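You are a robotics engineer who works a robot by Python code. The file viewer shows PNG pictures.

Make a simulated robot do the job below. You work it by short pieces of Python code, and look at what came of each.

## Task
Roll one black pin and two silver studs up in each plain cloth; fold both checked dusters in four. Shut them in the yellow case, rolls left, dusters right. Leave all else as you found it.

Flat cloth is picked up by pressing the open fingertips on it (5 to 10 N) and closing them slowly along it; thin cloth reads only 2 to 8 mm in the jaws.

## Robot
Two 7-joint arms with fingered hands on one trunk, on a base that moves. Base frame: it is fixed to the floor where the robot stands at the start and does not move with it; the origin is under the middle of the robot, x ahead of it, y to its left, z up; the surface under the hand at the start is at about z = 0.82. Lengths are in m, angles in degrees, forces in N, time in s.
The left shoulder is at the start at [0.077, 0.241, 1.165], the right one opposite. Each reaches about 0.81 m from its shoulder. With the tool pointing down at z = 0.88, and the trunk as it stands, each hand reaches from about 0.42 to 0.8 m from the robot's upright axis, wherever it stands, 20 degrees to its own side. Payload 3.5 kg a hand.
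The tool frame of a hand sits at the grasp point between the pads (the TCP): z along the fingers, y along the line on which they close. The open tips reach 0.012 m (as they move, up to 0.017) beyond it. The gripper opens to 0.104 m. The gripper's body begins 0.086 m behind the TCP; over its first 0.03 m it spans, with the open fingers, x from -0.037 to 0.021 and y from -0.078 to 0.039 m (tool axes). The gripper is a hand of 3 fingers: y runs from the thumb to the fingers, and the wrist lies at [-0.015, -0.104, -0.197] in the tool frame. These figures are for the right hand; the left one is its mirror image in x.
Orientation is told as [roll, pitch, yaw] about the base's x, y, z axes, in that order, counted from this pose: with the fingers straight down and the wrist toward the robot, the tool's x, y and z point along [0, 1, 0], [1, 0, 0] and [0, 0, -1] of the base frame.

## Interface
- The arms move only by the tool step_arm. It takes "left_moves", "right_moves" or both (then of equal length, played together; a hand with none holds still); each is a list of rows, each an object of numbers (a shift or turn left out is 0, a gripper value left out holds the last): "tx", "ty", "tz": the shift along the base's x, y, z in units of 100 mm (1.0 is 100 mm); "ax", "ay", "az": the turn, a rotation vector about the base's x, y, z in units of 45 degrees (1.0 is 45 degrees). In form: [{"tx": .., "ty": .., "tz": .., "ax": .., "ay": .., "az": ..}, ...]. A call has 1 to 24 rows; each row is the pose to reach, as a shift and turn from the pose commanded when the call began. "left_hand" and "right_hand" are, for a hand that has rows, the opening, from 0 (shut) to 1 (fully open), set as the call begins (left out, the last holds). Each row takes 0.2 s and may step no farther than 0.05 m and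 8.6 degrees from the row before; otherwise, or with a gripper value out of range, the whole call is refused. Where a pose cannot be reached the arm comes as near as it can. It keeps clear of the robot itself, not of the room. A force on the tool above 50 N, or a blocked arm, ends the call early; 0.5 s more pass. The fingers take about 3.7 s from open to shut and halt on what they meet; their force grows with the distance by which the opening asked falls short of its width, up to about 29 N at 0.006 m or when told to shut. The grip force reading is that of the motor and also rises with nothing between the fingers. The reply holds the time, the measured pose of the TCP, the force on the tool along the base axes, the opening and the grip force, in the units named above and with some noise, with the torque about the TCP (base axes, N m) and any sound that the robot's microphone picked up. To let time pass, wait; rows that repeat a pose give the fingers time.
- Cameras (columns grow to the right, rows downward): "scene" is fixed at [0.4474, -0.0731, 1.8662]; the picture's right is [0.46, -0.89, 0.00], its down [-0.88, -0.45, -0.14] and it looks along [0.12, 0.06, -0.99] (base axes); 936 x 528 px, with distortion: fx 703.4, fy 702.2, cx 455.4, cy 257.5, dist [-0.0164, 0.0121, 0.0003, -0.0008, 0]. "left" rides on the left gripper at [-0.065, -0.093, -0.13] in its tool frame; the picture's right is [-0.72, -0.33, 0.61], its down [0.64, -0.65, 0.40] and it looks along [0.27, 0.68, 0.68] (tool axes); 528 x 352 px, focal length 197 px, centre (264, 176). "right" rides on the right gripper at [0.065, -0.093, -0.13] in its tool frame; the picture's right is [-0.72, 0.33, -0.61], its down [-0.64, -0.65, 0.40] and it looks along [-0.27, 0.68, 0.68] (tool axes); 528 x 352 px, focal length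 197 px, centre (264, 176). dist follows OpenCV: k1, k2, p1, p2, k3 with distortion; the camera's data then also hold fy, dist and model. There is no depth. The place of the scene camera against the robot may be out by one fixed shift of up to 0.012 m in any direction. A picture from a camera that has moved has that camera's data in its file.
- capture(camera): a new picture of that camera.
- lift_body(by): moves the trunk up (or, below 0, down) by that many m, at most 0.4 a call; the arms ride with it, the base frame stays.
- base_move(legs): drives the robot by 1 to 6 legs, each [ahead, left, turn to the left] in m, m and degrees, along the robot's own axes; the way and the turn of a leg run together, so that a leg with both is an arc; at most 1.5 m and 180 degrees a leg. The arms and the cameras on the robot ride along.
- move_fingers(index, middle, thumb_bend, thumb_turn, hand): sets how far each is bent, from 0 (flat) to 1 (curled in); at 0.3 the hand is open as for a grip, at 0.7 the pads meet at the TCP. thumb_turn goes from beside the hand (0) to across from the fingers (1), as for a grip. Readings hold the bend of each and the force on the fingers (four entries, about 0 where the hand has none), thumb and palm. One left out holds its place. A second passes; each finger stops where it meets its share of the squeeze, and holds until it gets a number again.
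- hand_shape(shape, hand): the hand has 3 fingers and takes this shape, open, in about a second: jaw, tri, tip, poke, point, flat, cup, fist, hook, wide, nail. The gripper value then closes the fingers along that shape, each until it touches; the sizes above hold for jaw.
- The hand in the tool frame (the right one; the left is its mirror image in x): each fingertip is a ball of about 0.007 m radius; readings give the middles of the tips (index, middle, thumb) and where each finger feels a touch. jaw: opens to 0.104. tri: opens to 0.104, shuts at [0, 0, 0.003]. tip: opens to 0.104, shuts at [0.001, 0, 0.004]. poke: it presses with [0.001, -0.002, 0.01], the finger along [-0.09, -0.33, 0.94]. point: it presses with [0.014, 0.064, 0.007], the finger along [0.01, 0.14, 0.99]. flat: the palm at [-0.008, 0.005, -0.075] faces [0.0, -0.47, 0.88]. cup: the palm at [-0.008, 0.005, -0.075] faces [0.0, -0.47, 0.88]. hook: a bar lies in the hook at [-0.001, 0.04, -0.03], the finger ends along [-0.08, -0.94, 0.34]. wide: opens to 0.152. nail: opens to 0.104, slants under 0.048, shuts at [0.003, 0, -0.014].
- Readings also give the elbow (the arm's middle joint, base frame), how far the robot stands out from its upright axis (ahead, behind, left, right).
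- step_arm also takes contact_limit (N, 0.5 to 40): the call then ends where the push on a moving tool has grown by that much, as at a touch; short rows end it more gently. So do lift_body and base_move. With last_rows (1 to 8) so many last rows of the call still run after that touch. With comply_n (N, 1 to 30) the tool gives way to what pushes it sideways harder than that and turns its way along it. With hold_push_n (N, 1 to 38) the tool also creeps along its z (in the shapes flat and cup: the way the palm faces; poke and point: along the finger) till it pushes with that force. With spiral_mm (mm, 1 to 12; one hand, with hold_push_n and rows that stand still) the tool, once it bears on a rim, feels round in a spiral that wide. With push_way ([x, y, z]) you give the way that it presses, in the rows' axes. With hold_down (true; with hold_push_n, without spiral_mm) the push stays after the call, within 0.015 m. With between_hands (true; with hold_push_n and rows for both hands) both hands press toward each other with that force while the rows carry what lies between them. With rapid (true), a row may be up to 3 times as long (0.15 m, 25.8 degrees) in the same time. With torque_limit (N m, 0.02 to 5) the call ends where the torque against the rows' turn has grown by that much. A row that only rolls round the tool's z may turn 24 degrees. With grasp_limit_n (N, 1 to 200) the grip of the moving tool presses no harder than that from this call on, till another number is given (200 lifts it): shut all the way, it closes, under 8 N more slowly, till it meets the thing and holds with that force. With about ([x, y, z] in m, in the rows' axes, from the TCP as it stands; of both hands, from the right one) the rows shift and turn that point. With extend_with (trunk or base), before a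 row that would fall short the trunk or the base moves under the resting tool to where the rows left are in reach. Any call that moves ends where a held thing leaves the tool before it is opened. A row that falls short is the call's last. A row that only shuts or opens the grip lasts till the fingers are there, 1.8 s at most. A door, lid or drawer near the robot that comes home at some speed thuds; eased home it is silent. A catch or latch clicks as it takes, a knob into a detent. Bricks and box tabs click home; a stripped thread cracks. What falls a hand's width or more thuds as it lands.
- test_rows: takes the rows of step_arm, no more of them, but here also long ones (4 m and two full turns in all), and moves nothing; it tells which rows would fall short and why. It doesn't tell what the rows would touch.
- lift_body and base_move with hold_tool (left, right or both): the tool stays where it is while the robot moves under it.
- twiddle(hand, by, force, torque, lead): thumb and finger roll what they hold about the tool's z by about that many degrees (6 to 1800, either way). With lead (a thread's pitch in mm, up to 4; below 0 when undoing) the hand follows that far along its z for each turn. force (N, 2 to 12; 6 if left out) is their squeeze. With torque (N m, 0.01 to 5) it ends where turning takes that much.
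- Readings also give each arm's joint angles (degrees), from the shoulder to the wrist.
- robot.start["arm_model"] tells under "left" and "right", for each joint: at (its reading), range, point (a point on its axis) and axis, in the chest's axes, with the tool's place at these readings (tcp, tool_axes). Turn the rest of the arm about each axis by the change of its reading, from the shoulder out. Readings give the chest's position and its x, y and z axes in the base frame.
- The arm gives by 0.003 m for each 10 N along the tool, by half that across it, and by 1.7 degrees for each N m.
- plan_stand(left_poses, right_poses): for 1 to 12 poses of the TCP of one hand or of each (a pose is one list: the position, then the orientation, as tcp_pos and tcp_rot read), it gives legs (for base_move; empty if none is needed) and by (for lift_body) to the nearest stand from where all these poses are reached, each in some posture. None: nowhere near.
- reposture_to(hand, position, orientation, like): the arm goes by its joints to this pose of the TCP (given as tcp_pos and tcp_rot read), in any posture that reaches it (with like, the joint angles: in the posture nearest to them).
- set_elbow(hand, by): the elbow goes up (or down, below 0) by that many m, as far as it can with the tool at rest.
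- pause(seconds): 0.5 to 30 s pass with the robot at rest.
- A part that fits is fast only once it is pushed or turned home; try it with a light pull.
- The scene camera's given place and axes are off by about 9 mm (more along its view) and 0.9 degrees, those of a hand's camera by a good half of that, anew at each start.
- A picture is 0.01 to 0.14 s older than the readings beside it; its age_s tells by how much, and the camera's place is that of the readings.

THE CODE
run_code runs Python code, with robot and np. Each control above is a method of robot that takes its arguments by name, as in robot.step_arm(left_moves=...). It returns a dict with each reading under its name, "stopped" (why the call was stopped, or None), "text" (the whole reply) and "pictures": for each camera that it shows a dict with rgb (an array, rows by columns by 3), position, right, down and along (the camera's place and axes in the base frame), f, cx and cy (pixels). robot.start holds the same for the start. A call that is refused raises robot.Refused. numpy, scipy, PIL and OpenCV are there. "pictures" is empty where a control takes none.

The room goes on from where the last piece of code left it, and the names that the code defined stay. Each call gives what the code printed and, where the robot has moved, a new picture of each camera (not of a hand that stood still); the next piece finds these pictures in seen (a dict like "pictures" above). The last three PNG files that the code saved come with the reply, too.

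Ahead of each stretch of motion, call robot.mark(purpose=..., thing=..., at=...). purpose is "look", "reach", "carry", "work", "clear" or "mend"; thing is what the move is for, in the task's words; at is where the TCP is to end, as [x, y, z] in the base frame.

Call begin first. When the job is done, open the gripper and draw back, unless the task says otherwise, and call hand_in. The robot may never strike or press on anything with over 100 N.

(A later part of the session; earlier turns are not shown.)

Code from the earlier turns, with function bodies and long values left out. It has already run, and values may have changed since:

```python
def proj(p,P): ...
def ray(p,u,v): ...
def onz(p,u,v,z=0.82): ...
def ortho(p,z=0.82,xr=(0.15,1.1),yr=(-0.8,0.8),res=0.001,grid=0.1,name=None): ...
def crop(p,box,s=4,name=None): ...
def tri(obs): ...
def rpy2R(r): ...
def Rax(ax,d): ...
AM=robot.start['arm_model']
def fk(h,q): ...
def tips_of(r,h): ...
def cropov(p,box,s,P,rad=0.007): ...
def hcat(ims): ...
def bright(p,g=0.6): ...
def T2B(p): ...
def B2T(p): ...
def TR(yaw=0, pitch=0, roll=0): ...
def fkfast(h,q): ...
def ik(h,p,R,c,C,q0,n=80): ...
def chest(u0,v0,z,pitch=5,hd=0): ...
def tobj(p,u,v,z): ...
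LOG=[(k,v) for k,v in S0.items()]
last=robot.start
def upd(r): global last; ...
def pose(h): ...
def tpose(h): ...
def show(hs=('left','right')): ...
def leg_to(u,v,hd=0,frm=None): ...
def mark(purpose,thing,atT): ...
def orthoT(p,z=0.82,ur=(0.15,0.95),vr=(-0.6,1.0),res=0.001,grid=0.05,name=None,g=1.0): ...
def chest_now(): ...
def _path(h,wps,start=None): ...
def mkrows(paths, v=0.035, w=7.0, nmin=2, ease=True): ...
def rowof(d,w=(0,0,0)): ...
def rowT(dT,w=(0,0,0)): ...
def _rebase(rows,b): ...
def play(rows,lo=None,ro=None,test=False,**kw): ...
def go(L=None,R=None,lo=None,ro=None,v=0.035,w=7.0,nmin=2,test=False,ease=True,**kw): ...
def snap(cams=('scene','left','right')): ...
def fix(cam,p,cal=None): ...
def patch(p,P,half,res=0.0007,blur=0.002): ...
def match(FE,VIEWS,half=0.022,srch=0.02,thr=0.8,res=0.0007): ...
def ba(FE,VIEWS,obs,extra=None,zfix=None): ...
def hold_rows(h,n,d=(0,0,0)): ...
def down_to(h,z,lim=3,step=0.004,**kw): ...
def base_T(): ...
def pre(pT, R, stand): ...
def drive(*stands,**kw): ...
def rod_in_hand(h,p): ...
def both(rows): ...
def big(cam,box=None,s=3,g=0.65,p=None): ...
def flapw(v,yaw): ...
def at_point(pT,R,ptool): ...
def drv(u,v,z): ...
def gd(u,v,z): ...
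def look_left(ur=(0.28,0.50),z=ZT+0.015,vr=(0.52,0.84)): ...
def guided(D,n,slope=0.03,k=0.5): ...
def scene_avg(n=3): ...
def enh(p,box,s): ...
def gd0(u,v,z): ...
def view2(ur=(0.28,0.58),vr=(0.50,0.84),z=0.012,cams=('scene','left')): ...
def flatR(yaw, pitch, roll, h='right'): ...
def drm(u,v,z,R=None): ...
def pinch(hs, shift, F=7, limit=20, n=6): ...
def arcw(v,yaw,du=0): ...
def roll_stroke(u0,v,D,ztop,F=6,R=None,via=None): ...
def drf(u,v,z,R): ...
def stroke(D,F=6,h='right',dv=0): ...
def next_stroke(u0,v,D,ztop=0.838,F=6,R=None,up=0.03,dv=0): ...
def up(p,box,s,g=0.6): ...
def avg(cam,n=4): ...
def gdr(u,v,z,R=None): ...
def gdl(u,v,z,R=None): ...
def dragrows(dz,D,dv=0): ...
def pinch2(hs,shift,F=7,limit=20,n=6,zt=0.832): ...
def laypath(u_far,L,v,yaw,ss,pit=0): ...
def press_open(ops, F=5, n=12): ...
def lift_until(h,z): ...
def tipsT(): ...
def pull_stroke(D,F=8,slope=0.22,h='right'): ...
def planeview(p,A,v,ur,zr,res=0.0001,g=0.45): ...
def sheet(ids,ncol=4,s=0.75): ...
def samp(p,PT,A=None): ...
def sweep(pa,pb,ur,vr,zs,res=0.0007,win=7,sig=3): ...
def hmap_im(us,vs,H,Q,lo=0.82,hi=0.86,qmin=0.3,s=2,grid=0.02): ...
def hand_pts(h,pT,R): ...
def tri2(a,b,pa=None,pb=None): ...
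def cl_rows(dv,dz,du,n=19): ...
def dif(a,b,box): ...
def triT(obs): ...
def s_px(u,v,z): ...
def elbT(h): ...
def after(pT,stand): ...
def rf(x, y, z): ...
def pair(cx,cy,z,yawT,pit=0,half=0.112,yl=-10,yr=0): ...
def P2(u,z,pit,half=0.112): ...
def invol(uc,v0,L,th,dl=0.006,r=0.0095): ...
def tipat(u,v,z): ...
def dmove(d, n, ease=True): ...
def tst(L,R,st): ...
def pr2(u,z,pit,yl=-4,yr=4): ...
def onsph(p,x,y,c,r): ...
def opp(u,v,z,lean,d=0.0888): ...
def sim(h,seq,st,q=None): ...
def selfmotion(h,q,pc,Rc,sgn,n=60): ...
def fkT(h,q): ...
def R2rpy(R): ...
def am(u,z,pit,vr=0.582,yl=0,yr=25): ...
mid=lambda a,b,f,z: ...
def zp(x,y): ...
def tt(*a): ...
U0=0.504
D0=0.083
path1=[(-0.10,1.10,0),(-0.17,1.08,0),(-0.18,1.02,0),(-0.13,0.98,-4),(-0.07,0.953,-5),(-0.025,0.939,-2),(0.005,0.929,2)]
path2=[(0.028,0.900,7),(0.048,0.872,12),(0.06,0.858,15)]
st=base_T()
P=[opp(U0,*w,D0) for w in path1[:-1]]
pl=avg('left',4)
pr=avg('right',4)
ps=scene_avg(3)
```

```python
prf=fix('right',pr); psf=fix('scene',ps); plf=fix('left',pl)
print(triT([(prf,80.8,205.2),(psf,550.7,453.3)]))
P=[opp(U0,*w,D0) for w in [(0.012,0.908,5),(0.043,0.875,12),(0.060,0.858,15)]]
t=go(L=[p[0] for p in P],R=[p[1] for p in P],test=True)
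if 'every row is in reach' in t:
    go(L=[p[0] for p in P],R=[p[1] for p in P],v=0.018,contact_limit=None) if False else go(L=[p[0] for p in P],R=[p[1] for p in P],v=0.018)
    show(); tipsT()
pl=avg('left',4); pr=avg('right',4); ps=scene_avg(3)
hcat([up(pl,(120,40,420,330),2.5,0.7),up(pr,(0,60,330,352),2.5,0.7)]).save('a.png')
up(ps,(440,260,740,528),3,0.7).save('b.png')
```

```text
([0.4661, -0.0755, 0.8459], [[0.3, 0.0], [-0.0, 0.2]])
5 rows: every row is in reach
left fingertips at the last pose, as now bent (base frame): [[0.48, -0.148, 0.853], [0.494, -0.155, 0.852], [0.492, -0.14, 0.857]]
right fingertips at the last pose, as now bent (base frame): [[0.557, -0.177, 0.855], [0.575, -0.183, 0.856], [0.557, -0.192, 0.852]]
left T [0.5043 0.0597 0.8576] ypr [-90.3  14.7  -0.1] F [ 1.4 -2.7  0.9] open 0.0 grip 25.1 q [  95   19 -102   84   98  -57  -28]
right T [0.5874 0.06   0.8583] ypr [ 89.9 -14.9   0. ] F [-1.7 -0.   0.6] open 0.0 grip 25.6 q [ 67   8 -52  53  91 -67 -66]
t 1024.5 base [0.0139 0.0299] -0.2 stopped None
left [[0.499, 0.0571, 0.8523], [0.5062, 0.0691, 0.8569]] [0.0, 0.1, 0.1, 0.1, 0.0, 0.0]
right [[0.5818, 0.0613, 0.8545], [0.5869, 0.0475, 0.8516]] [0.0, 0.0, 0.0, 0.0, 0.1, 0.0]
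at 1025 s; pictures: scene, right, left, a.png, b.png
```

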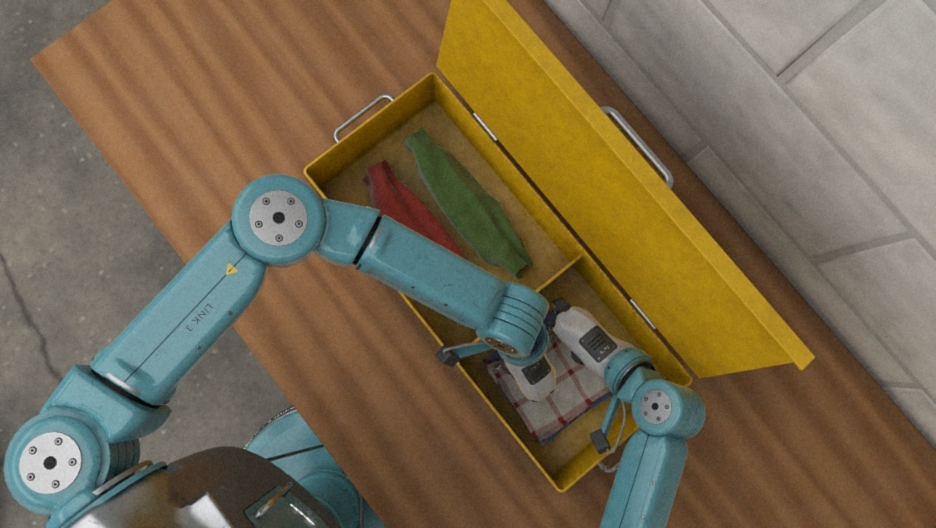

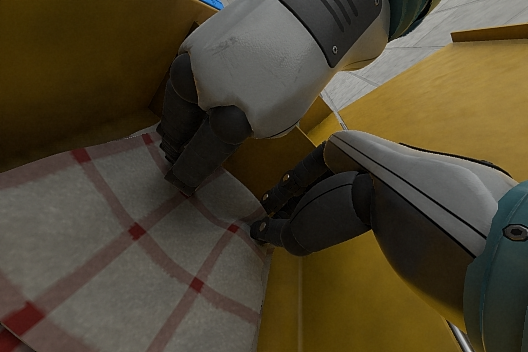

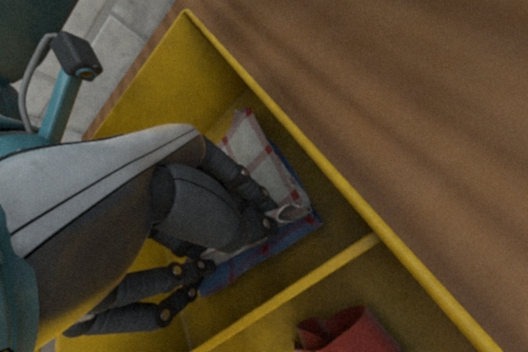

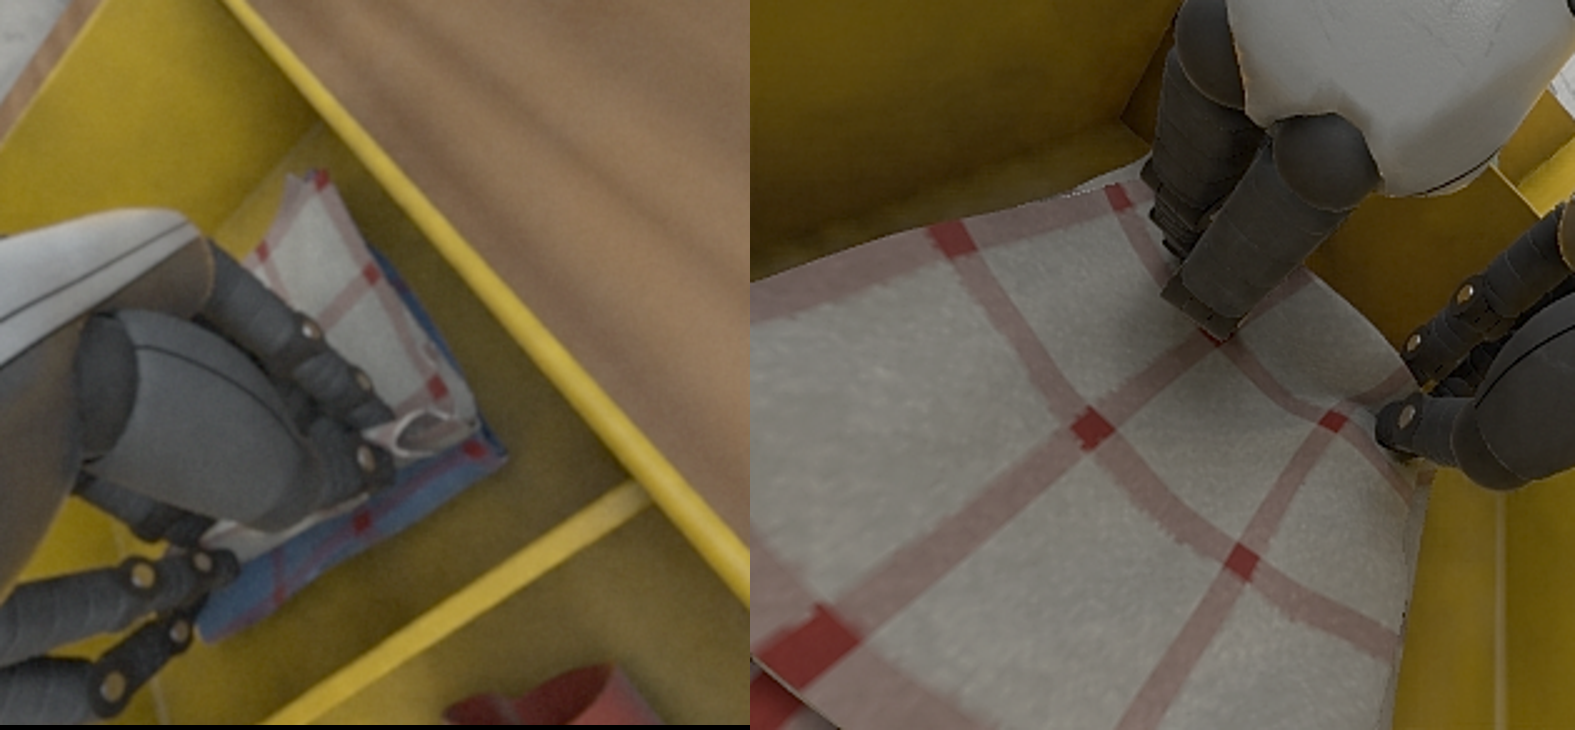

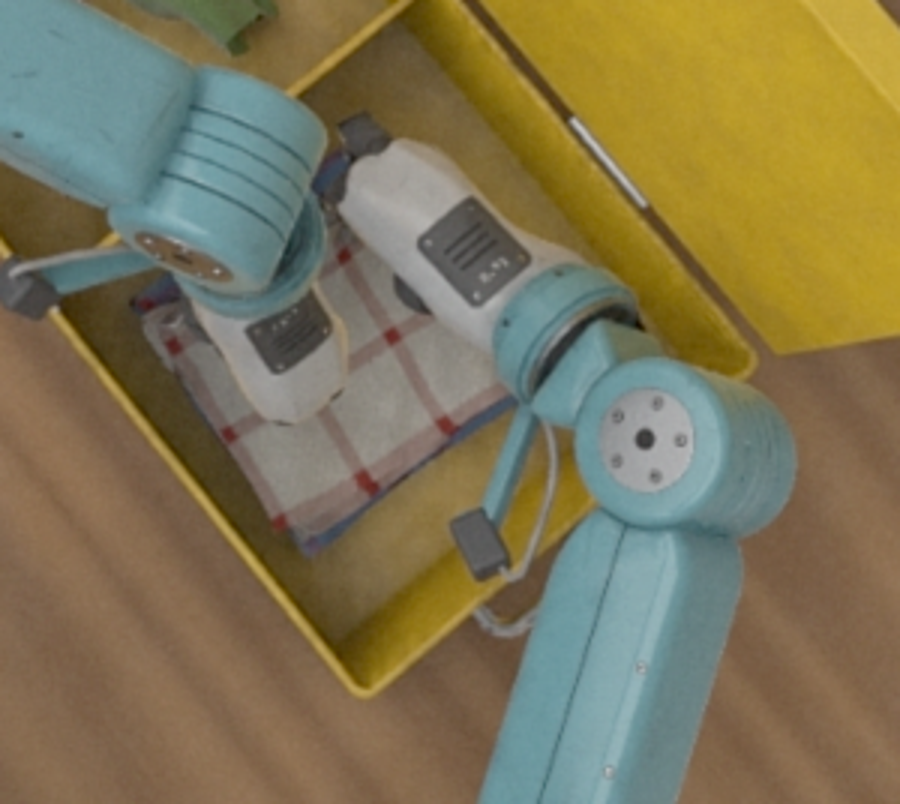

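```python
mark('clear','grey checked duster',(0.504,0.06,0.95))
zs=[0,0,0,0.001,0.003,0.007,0.014,0.026,0.042,0.060,0.078,0.090]
play(both([rowT((0,0,z)) for z in zs]),lo=0.028,ro=0.028); show()
pl=avg('left',4); pr=avg('right',4); ps=scene_avg(3)
hcat([up(pl,(120,40,420,330),2.5,0.7),up(pr,(0,60,330,352),2.5,0.7)]).save('a.png')
up(ps,(440,260,740,528),3,0.7).save('b.png')
```

```text
left T [0.5043 0.0605 0.9479] ypr [-90.2  14.8  -0.1] F [-0.1 -0.5  0.7] open 0.0281 grip 0.0 q [104  21 -97  88 104 -65 -26]
right T [0.5871 0.0613 0.9481] ypr [ 89.9 -14.9   0. ] F [-0.4 -0.2 -0.1] open 0.03 grip 0.0 q [ 74  10 -50  62  91 -73 -54]
t 1028.9 base [0.0139 0.0299] -0.2 stopped None
at 1029 s; pictures: scene, right, left, a.png, b.png
```

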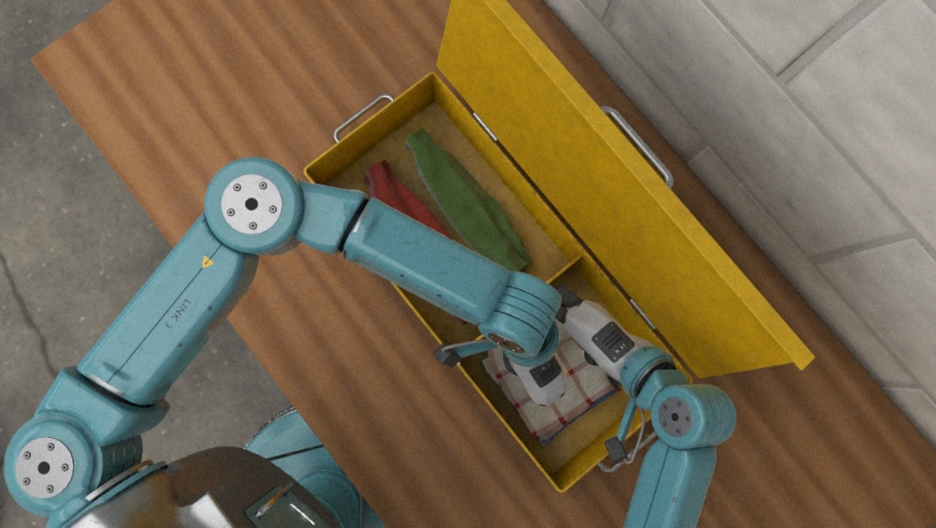

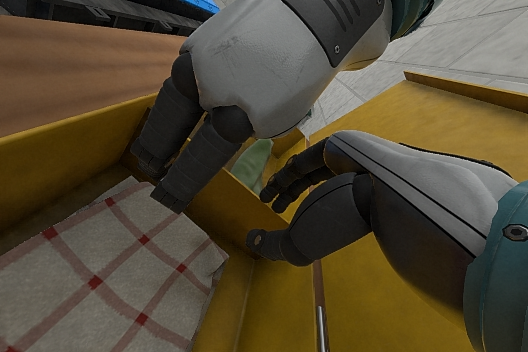

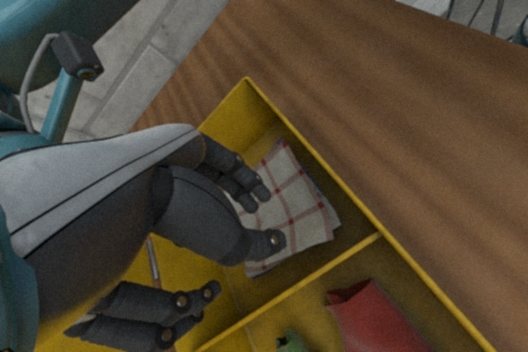

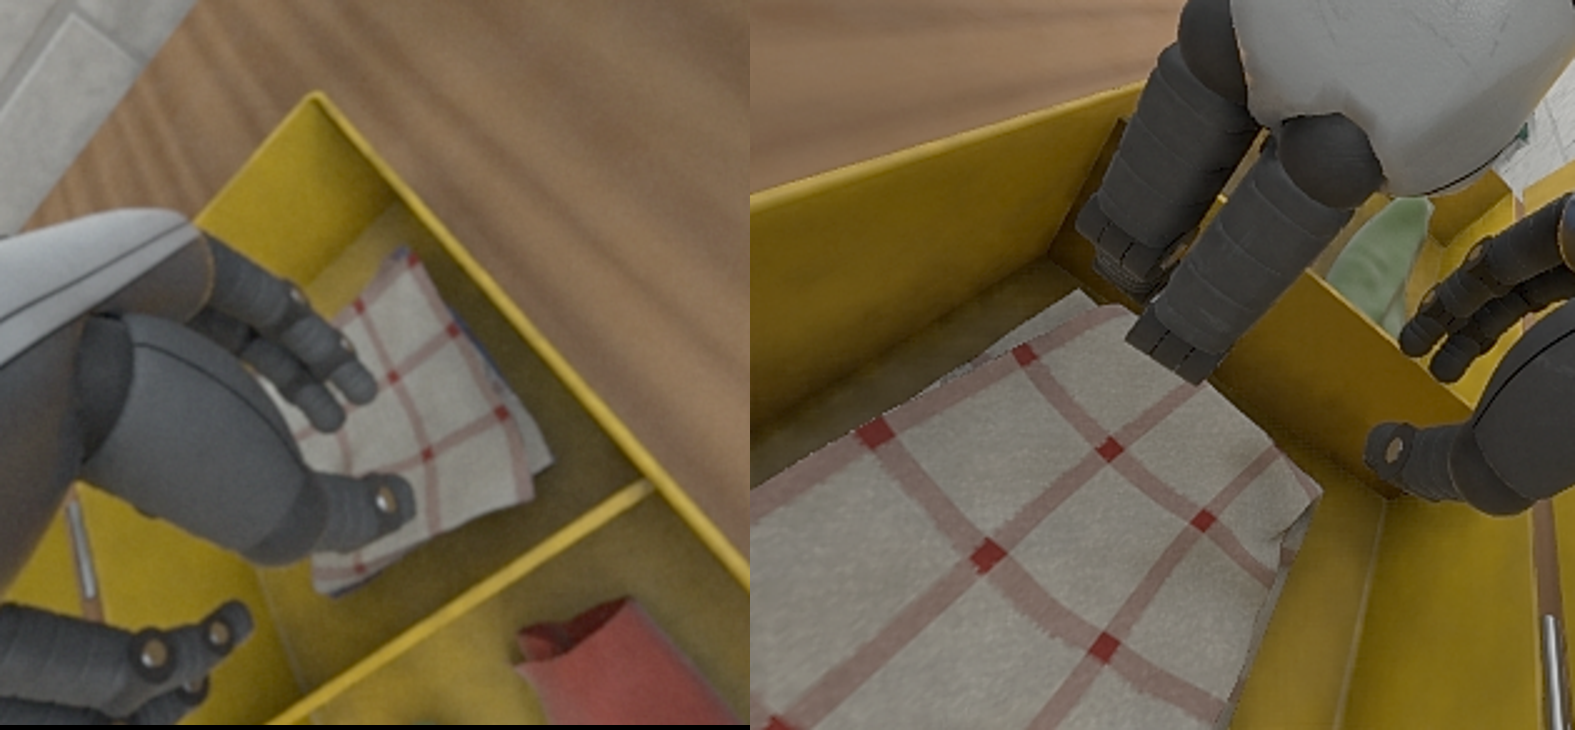

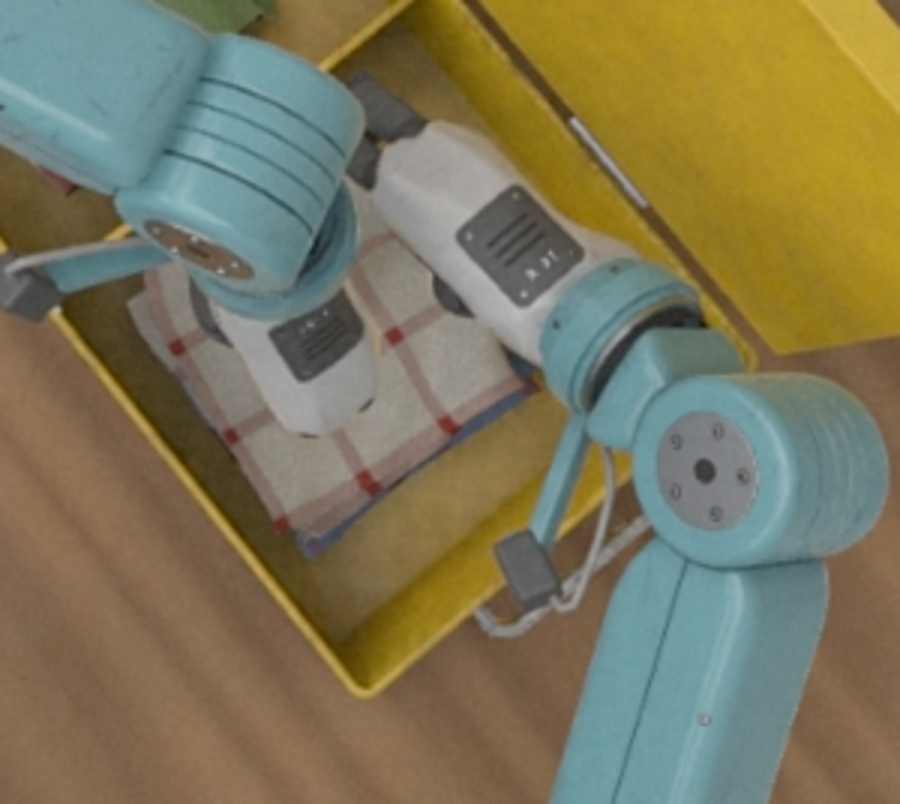

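```python
ps=scene_avg(8); psf=fix('scene',ps)
up(ps,(570,80,700,210),7,0.8).save('a.png')
hcat([up(ps,(420,0,540,110),5,0.8),up(ps,(680,290,830,400),5,0.8)]).save('b.png')
print(len(LOG))
# which logged hand pictures could see the handle
cand=[]
H=T2B([0.735,0.17,1.14])
for i,(c,p) in enumerate(LOG):
    if c=='scene': continue
    uv=proj(p,H)[0]; pos=B2T(p['position'])
    if 10<uv[0]<518 and 10<uv[1]<342: cand.append((i,c,pos.round(2).tolist(),uv.round().tolist()))
seenpos=set(); out=[]
for x in cand:
    k=(x[1],tuple(x[2]))
    if k not in seenpos: seenpos.add(k); out.append(x)
print(len(out))
for x in sorted(out,key=lambda x:-(x[2][0]+x[2][2]))[:25]: print(x)
```

```text
1324
24
(2, 'left', [0.38, 0.26, 1.4], [409.0, 31.0])
(1294, 'right', [0.51, -0.05, 1.24], [391.0, 207.0])
(1, 'right', [0.39, -0.04, 1.32], [256.0, 62.0])
(1027, 'left', [0.44, 0.7, 1.23], [137.0, 130.0])
(1280, 'left', [0.43, 0.78, 1.23], [138.0, 119.0])
(656, 'right', [0.48, 0.24, 1.11], [431.0, 20.0])
(1117, 'right', [0.44, 0.62, 1.14], [497.0, 267.0])
(1320, 'right', [0.52, -0.06, 1.05], [499.0, 142.0])
(624, 'right', [0.42, 0.24, 1.13], [397.0, 36.0])
(1068, 'left', [0.41, 0.21, 1.13], [68.0, 121.0])
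(726, 'left', [0.5, 0.68, 1.02], [129.0, 98.0])
(4, 'right', [0.18, 0.48, 1.32], [363.0, 145.0])
(1252, 'left', [0.42, 0.78, 1.02], [34.0, 60.0])
(1272, 'left', [0.43, 0.78, 1.01], [21.0, 55.0])
(688, 'right', [0.21, 0.64, 1.21], [352.0, 226.0])
(1023, 'left', [0.39, 0.78, 1.01], [33.0, 39.0])
(1013, 'left', [0.39, 0.77, 0.99], [16.0, 30.0])
(144, 'right', [0.25, 0.53, 1.02], [510.0, 49.0])
(843, 'right', [0.3, 0.63, 0.97], [495.0, 169.0])
(251, 'left', [0.35, 0.92, 0.87], [265.0, 160.0])
(22, 'right', [0.19, 0.58, 0.94], [491.0, 158.0])
(849, 'right', [0.23, 0.63, 0.88], [403.0, 175.0])
(859, 'right', [0.19, 0.63, 0.9], [389.0, 176.0])
(937, 'right', [0.17, 0.75, 0.86], [499.0, 105.0])
at 1029 s; pictures: a.png, b.png
```

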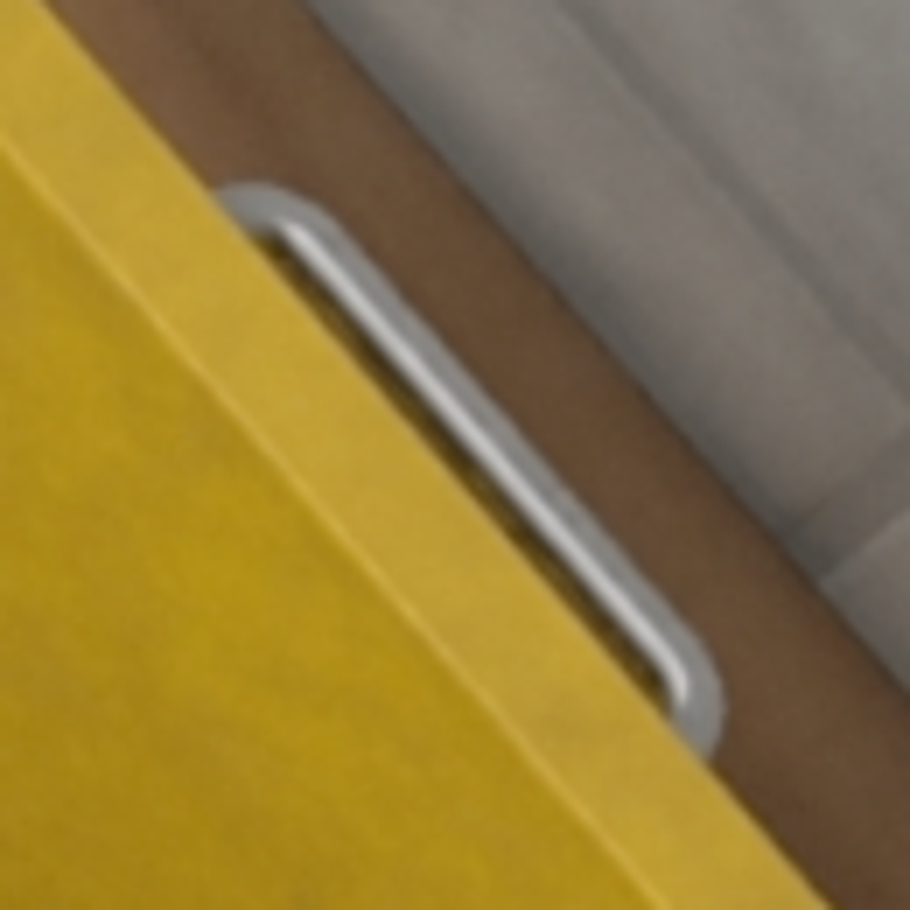

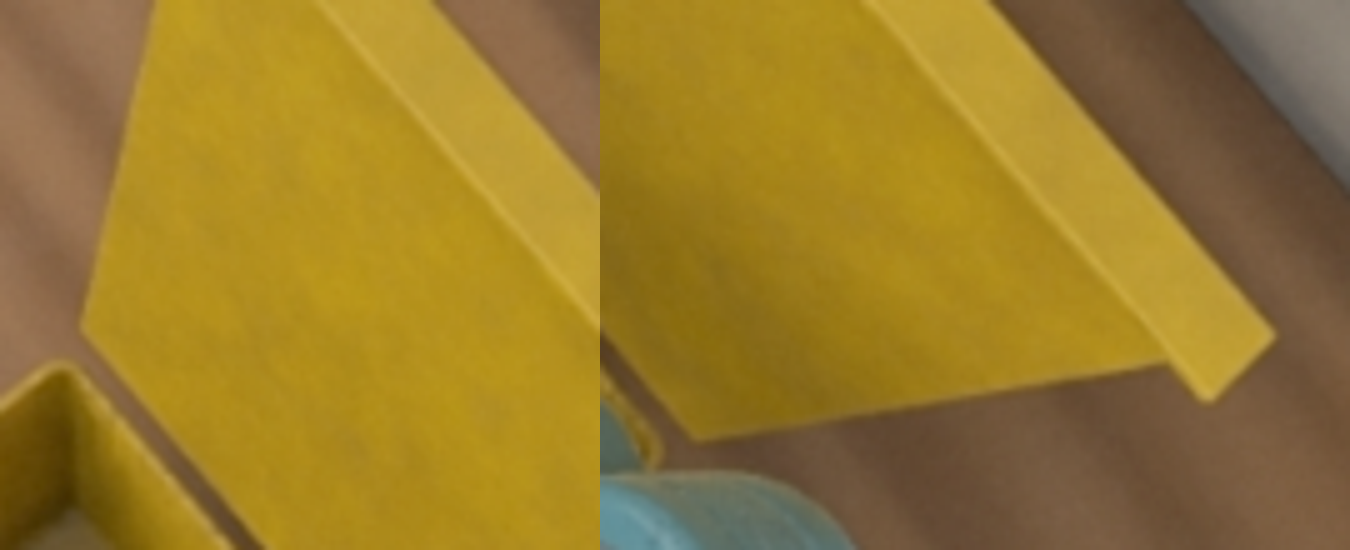

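```python
ims=[]
for i in (2,1,1294,1117,726,1027):
    c,p=LOG[i]; pf=fix(c,p); uv=proj(pf,H)[0]
    x0=int(np.clip(uv[0]-70,0,528-140)); y0=int(np.clip(uv[1]-70,0,352-140))
    im=up(p,(x0,y0,x0+140,y0+140),3.6,0.7); print(i,c,x0,y0); ims.append(im)
hcat(ims[:3]).save('a.png'); hcat(ims[3:]).save('b.png')
```

```text
2 left 339 0
1 right 188 0
1294 right 323 136
1117 right 388 197
726 left 57 27
1027 left 65 59
at 1029 s; pictures: a.png, b.png
```

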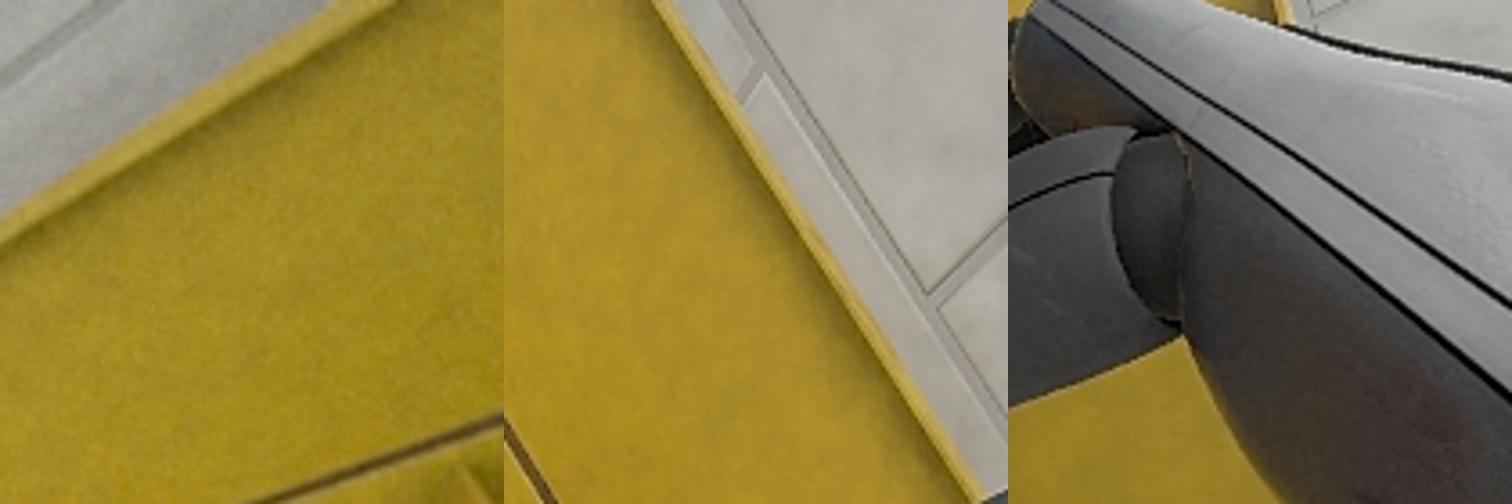

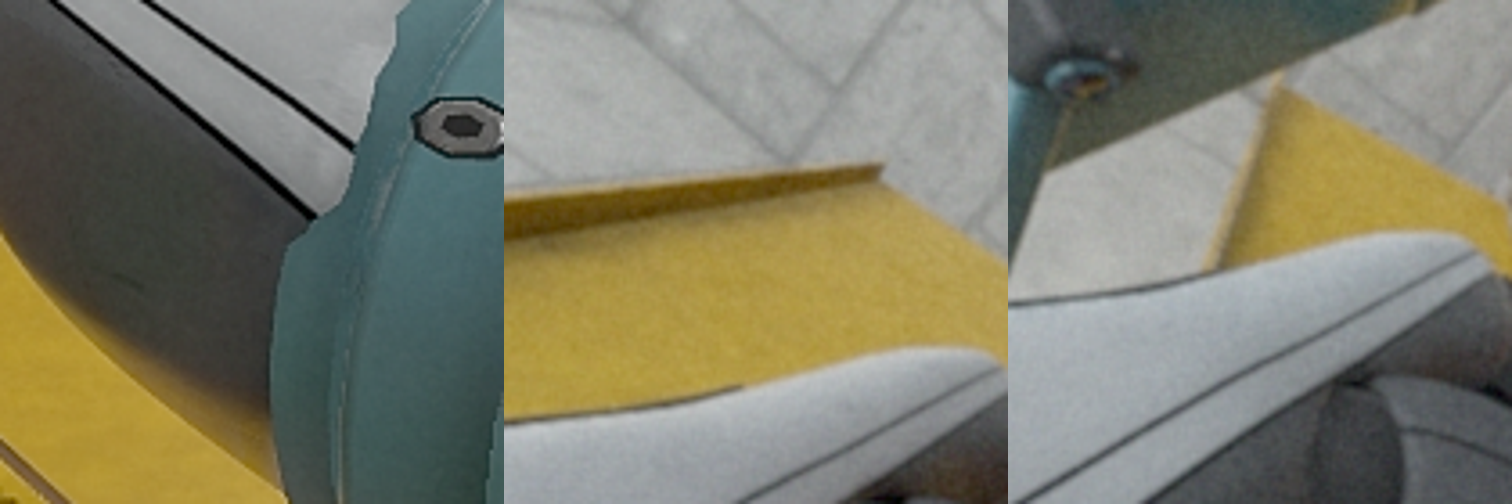

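```python
p726=fix('left',LOG[726][1]); p1027=fix('left',LOG[1027][1])
lipR=(680+(1208-600)/5,290+403/5); outR=(680+(1276-600)/5,290+337/5)
print('lip edge right',triT([(psf,*lipR),(p726,57+(885-504)/3.6,27+164/3.6),(p1027,65+(1282-1008)/3.6,59+70/3.6)]))
print('plate top right',triT([(psf,*outR),(p726,57+(880-504)/3.6,27+182/3.6),(p1027,65+(1280-1008)/3.6,59+88/3.6)]))
pr=avg('right',6); pl=avg('left',6); prf=fix('right',pr); plf=fix('left',pl)
hcat([up(pr,(380,50,460,110),8,0.7),up(pr,(290,240,350,352),6,0.7)]).save('a.png')
c,p=LOG[1294]; hcat([up(p,(360,80,420,140),8,0.7),up(p,(200,230,290,352),5,0.7)]).save('b.png')
print(B2T(psf['position']))
up(ps,(600,270,720,390),7,0.8).save('c.png')
```

```text
lip edge right ([0.7079, -0.1115, 1.1684], [[1.9, -3.0], [0.5, 0.1], [0.3, -0.7]])
plate top right ([0.7262, -0.1127, 1.1629], [[-0.3, -0.4], [0.3, 0.5], [-0.4, -0.6]])
[0.4389 0.1127 1.8752]
at 1029 s; pictures: a.png, b.png, c.png
```

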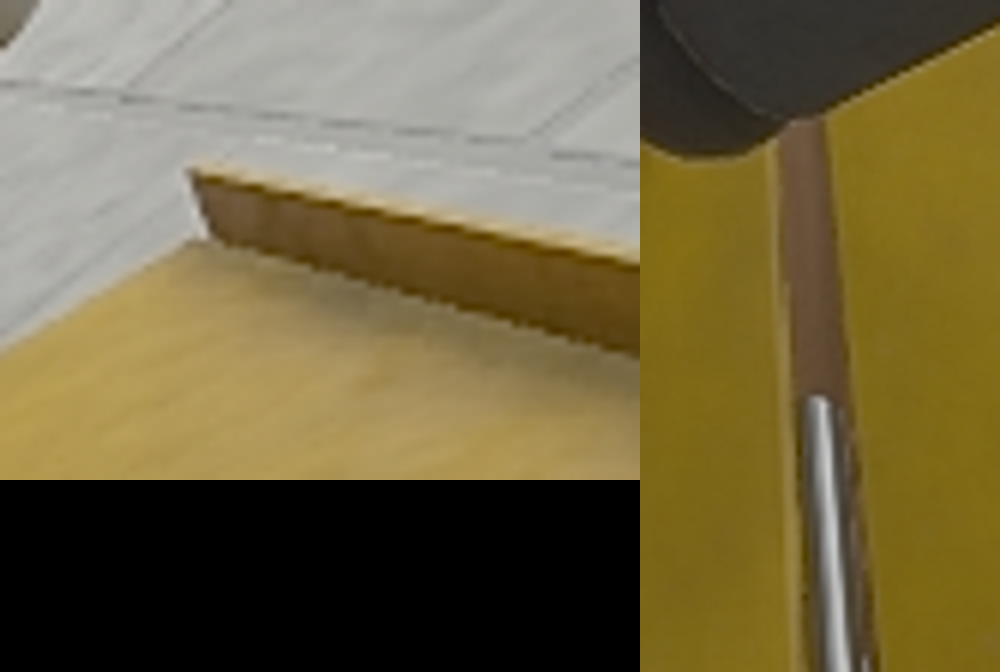

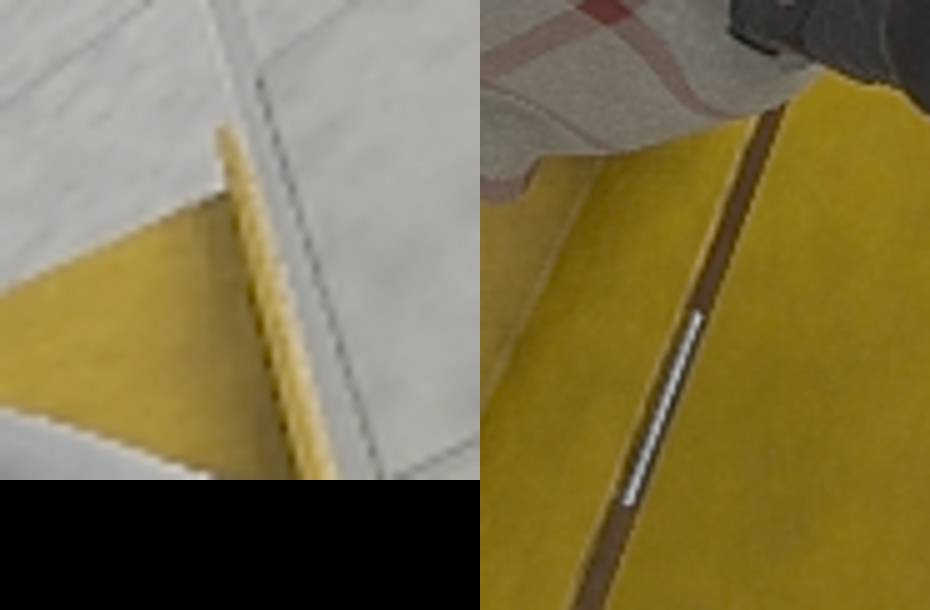

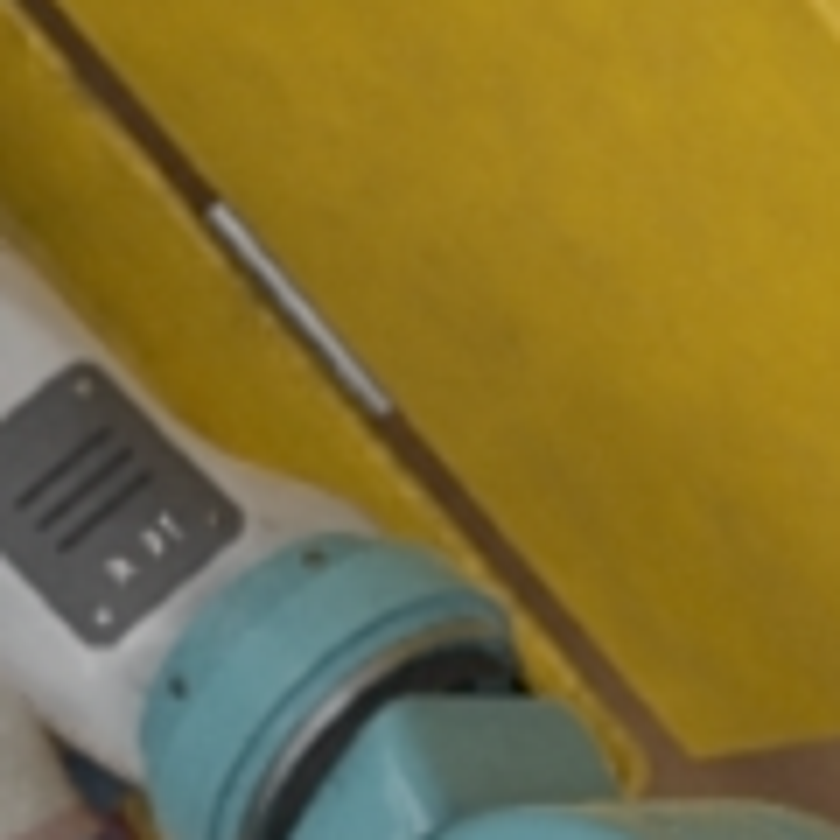

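```python
p1294=fix('right',LOG[1294][1])
print('hinge knuckle left end',triT([(psf,600+213/7-0.43,270+208/7-0.43),(prf,290+(820-640)/6-0.42,240+400/6-0.42),(p1294,200+(698-480)/5-0.4,230+314/5-0.4)]))
print('hinge knuckle right end',triT([(psf,600+385/7-0.43,270+412/7-0.43),(p1294,200+(627-480)/5-0.4,230+503/5-0.4)]))
print('lip left',triT([(prf,380+192/8-0.44,50+172/8-0.44),(p1294,360+222/8-0.44,80+130/8-0.44)]))
print('plate top left',triT([(prf,380+205/8-0.44,50+240/8-0.44),(p1294,360+228/8-0.44,80+190/8-0.44)]))
for z in (1.10,1.12,1.14,1.16,1.18,1.20):
    print(z,[B2T(onz(psf,570+x/7-0.43,80+y/7-0.43,z)).round(4).tolist() for x,y in ((290,215),(490,440),(695,670))],'edge',B2T(onz(psf,570+450/7-0.43,80+460/7-0.43,z)).round(4))
print('plate bottom right',[B2T(onz(psf,600+692/7-0.43,270+757/7-0.43,z)).round(4).tolist() for z in (0.925,0.93,0.935)])
print('plate bottom left',[B2T(onz(psf,420+82/5-0.4,325/5-0.4,z)).round(4).tolist() for z in (0.925,0.93,0.935)])
```

```text
hinge knuckle left end ([0.6759, 0.029, 0.9349], [[-0.2, -0.3], [0.7, 0.3], [-0.4, 0.2]])
hinge knuckle right end ([0.6744, -0.0206, 0.9395], [[-0.5, -0.1], [0.1, 0.6]])
lip left ([0.7035, 0.4535, 1.1738], [[-0.1, -0.0], [0.0, 0.0]])
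plate top left ([0.7192, 0.4504, 1.1673], [[-0.3, -0.2], [0.2, 0.3]])
1.1 [[0.7605, 0.2223, 1.1], [0.761, 0.1727, 1.1], [0.7616, 0.1225, 1.1]] edge [0.7536 0.1742 1.1   ]
1.12 [[0.7522, 0.2195, 1.12], [0.7527, 0.1711, 1.12], [0.7533, 0.1222, 1.12]] edge [0.7455 0.1726 1.12  ]
1.14 [[0.7439, 0.2167, 1.14], [0.7444, 0.1696, 1.14], [0.745, 0.122, 1.14]] edge [0.7374 0.171  1.14  ]
1.16 [[0.7356, 0.2139, 1.16], [0.7361, 0.168, 1.16], [0.7366, 0.1217, 1.16]] edge [0.7293 0.1694 1.16  ]
1.18 [[0.7273, 0.211, 1.18], [0.7278, 0.1665, 1.18], [0.7283, 0.1215, 1.18]] edge [0.7212 0.1678 1.18  ]
1.2 [[0.719, 0.2082, 1.2], [0.7195, 0.1649, 1.2], [0.72, 0.1212, 1.2]] edge [0.713  0.1663 1.2   ]
plate bottom right [[0.6811, -0.1097, 0.925], [0.6798, -0.1085, 0.93], [0.6786, -0.1074, 0.935]]
plate bottom left [[0.6825, 0.4549, 0.925], [0.6812, 0.4531, 0.93], [0.6799, 0.4513, 0.935]]
at 1029 s; pictures: none, as the robot has not moved
```

```python
hcat([orthoT(prf,0.842,(0.42,0.70),(-0.14,0.14),0.0005,0.02,g=0.6),orthoT(plf,0.842,(0.42,0.70),(-0.14,0.14),0.0005,0.02,g=0.6),orthoT(psf,0.842,(0.42,0.70),(-0.14,0.14),0.0005,0.02,g=0.7)]).save('a.png')
HU,HZ=0.676,0.932
def lidpt(phi,r,n,v):
    f=np.radians(phi); return np.array([HU-r*np.cos(f)+n*np.sin(f),v,HZ+r*np.sin(f)+n*np.cos(f)])
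print(lidpt(101,0.238,0.002,0),lidpt(101,0.241,-0.018,0),lidpt(101,0.208,0.034,0))
print(last['trunk travel left (down, up)'],last['stands out'],last['right_bend'])
```

```text
[0.7234 0.     1.1652] [0.7043 0.     1.172 ] [0.7491 0.     1.1297]
[-0.264, 0.49] [0.64, 0.24, 0.39, 0.35] [0.59, 0.6, 0.58, 1.0]
at 1029 s; pictures: a.png
```

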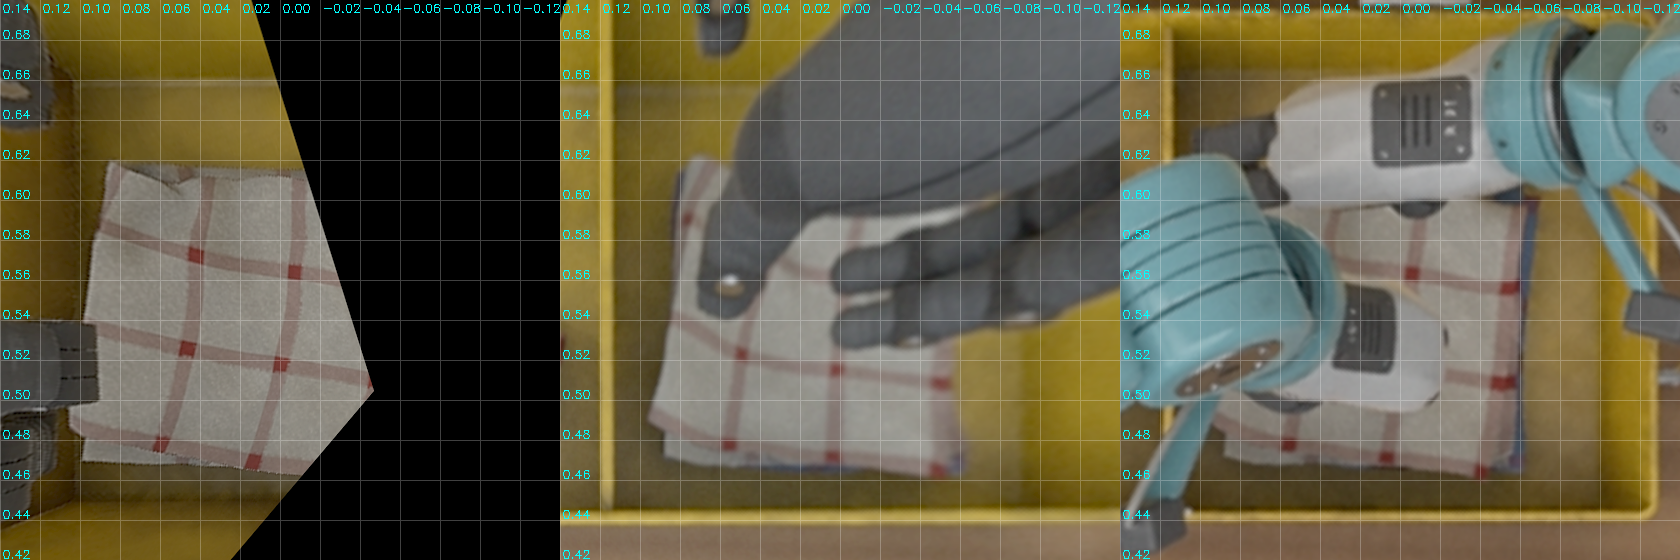

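```python
VR=-0.05; VH=0.171
def zt(p): return np.array([-np.sin(np.radians(p)),0,-np.cos(np.radians(p))])
def rpose(phi,p,back=0): return (lidpt(phi,0.218,0.004,VR)-back*zt(p),TR(0,p))
def lpose(phi,p,deep=0.008): return (lidpt(phi,0.208,0.034,VH)+deep*zt(p),TR(0,p))
Rw=[((0.575,0.03,1.04),TR(68,-14)),((0.585,-0.02,1.16),TR(28,-15)),((0.655,-0.045,1.218),TR(4,-16)),rpose(101,-16,0.06)]
Lw=[((0.495,0.10,1.04),TR(-68,12)),((0.485,0.15,1.13),TR(-32,8)),((0.48,0.168,1.165),TR(-8,5)),((0.48,VH,1.17),TR(0,5))]
arc=[rpose(101,-16),rpose(80,-25),rpose(60,-36),rpose(45,-44),rpose(35,-48),rpose(35,-48,0.05)]
larc=[lpose(35,8,-0.03),lpose(35,8),lpose(20,0),lpose(10,-5),lpose(0,-10),lpose(0,-10,-0.06)]
st=base_T()
print(AM['right']['_r'])
sim('right',Rw+arc,st); sim('left',Lw+larc,st)
go(L=Lw,R=Rw,test=True); go(R=Rw+arc,test=True); go(L=Lw+larc,test=True)
```

```text
[[ -66.  170.]
 [ -23.  147.]
 [-147.  147.]
 [   2.  144.]
 [-164.  164.]
 [-115.  115.]
 [-172.  172.]]
   right [0.575 0.03  1.04 ] err 0.0 margin 46 elbow [ 0.365 -0.301  1.084]
   right [ 0.585 -0.02   1.16 ] err 0.0 margin 32 elbow [ 0.369 -0.323  1.173]
   right [ 0.655 -0.045  1.218] err 0.0 margin 27 elbow [ 0.375 -0.278  1.239]
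   right [ 0.705 -0.05   1.203] err 0.0 margin 34 elbow [ 0.38  -0.251  1.242]
   right [ 0.722 -0.05   1.145] err 0.0 margin 38 elbow [ 0.385 -0.257  1.213]
   right [ 0.642 -0.05   1.147] err 0.0 margin 31 elbow [ 0.369 -0.317  1.207]
   right [ 0.57  -0.05   1.123] err 0.0 margin 19 elbow [ 0.359 -0.343  1.193]
   right [ 0.525 -0.05   1.089] err 0.0001 margin 6 elbow [ 0.361 -0.341  1.161]
   right [ 0.5  -0.05  1.06] err 0.0001 margin 2 elbow [ 0.357 -0.335  1.107]
   right [ 0.463 -0.05   1.094] err 0.0576 margin 2 elbow [ 0.255 -0.221  0.913]
   left [0.495 0.1   1.04 ] err 0.0 margin 45 elbow [0.357 0.409 1.225]
   left [0.485 0.15  1.13 ] err 0.0 margin 35 elbow [0.317 0.45  1.27 ]
   left [0.48  0.168 1.165] err 0.0 margin 26 elbow [0.303 0.449 1.298]
   left [0.48  0.171 1.17 ] err 0.0 margin 23 elbow [0.303 0.442 1.307]
   left [0.529 0.171 1.109] err 0.0 margin 29 elbow [0.328 0.432 1.273]
   left [0.524 0.171 1.071] err 0.0 margin 31 elbow [0.332 0.439 1.254]
   left [0.492 0.171 1.027] err 0.0 margin 18 elbow [0.325 0.459 1.231]
   left [0.478 0.171 0.994] err 0.0 margin 10 elbow [0.327 0.463 1.206]
   left [0.469 0.171 0.958] err 0.0 margin 5 elbow [0.33  0.463 1.171]
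   left [0.458 0.171 1.025] err 0.0001 margin 3 elbow [0.323 0.466 1.215]
16 rows: every row is in reach
left fingertips at the last pose, as now bent (base frame): [[0.525, -0.05, 1.164], [0.532, -0.035, 1.164], [0.488, -0.028, 1.169]]
right fingertips at the last pose, as now bent (base frame): [[0.647, -0.333, 1.205], [0.64, -0.348, 1.206], [0.607, -0.322, 1.194]]
26 rows: right hand would fall short: row 13 (row 13: joint 4 at its end (1 is at the shoulder); short by 0.039 m and 0.0 degrees; the last pose is in reach with the trunk moved by 0.1 m; with extend_with the robot looks for a place from which the rows are in reach)
right fingertips at the last pose, as now bent (base frame): [[0.421, -0.234, 1.107], [0.414, -0.249, 1.107], [0.392, -0.228, 1.075]]
24 rows: every row is in reach
left fingertips at the last pose, as now bent (base frame): [[0.505, -0.042, 1.024], [0.512, -0.026, 1.024], [0.468, -0.019, 1.018]]
at 1029 s; pictures: scene
```

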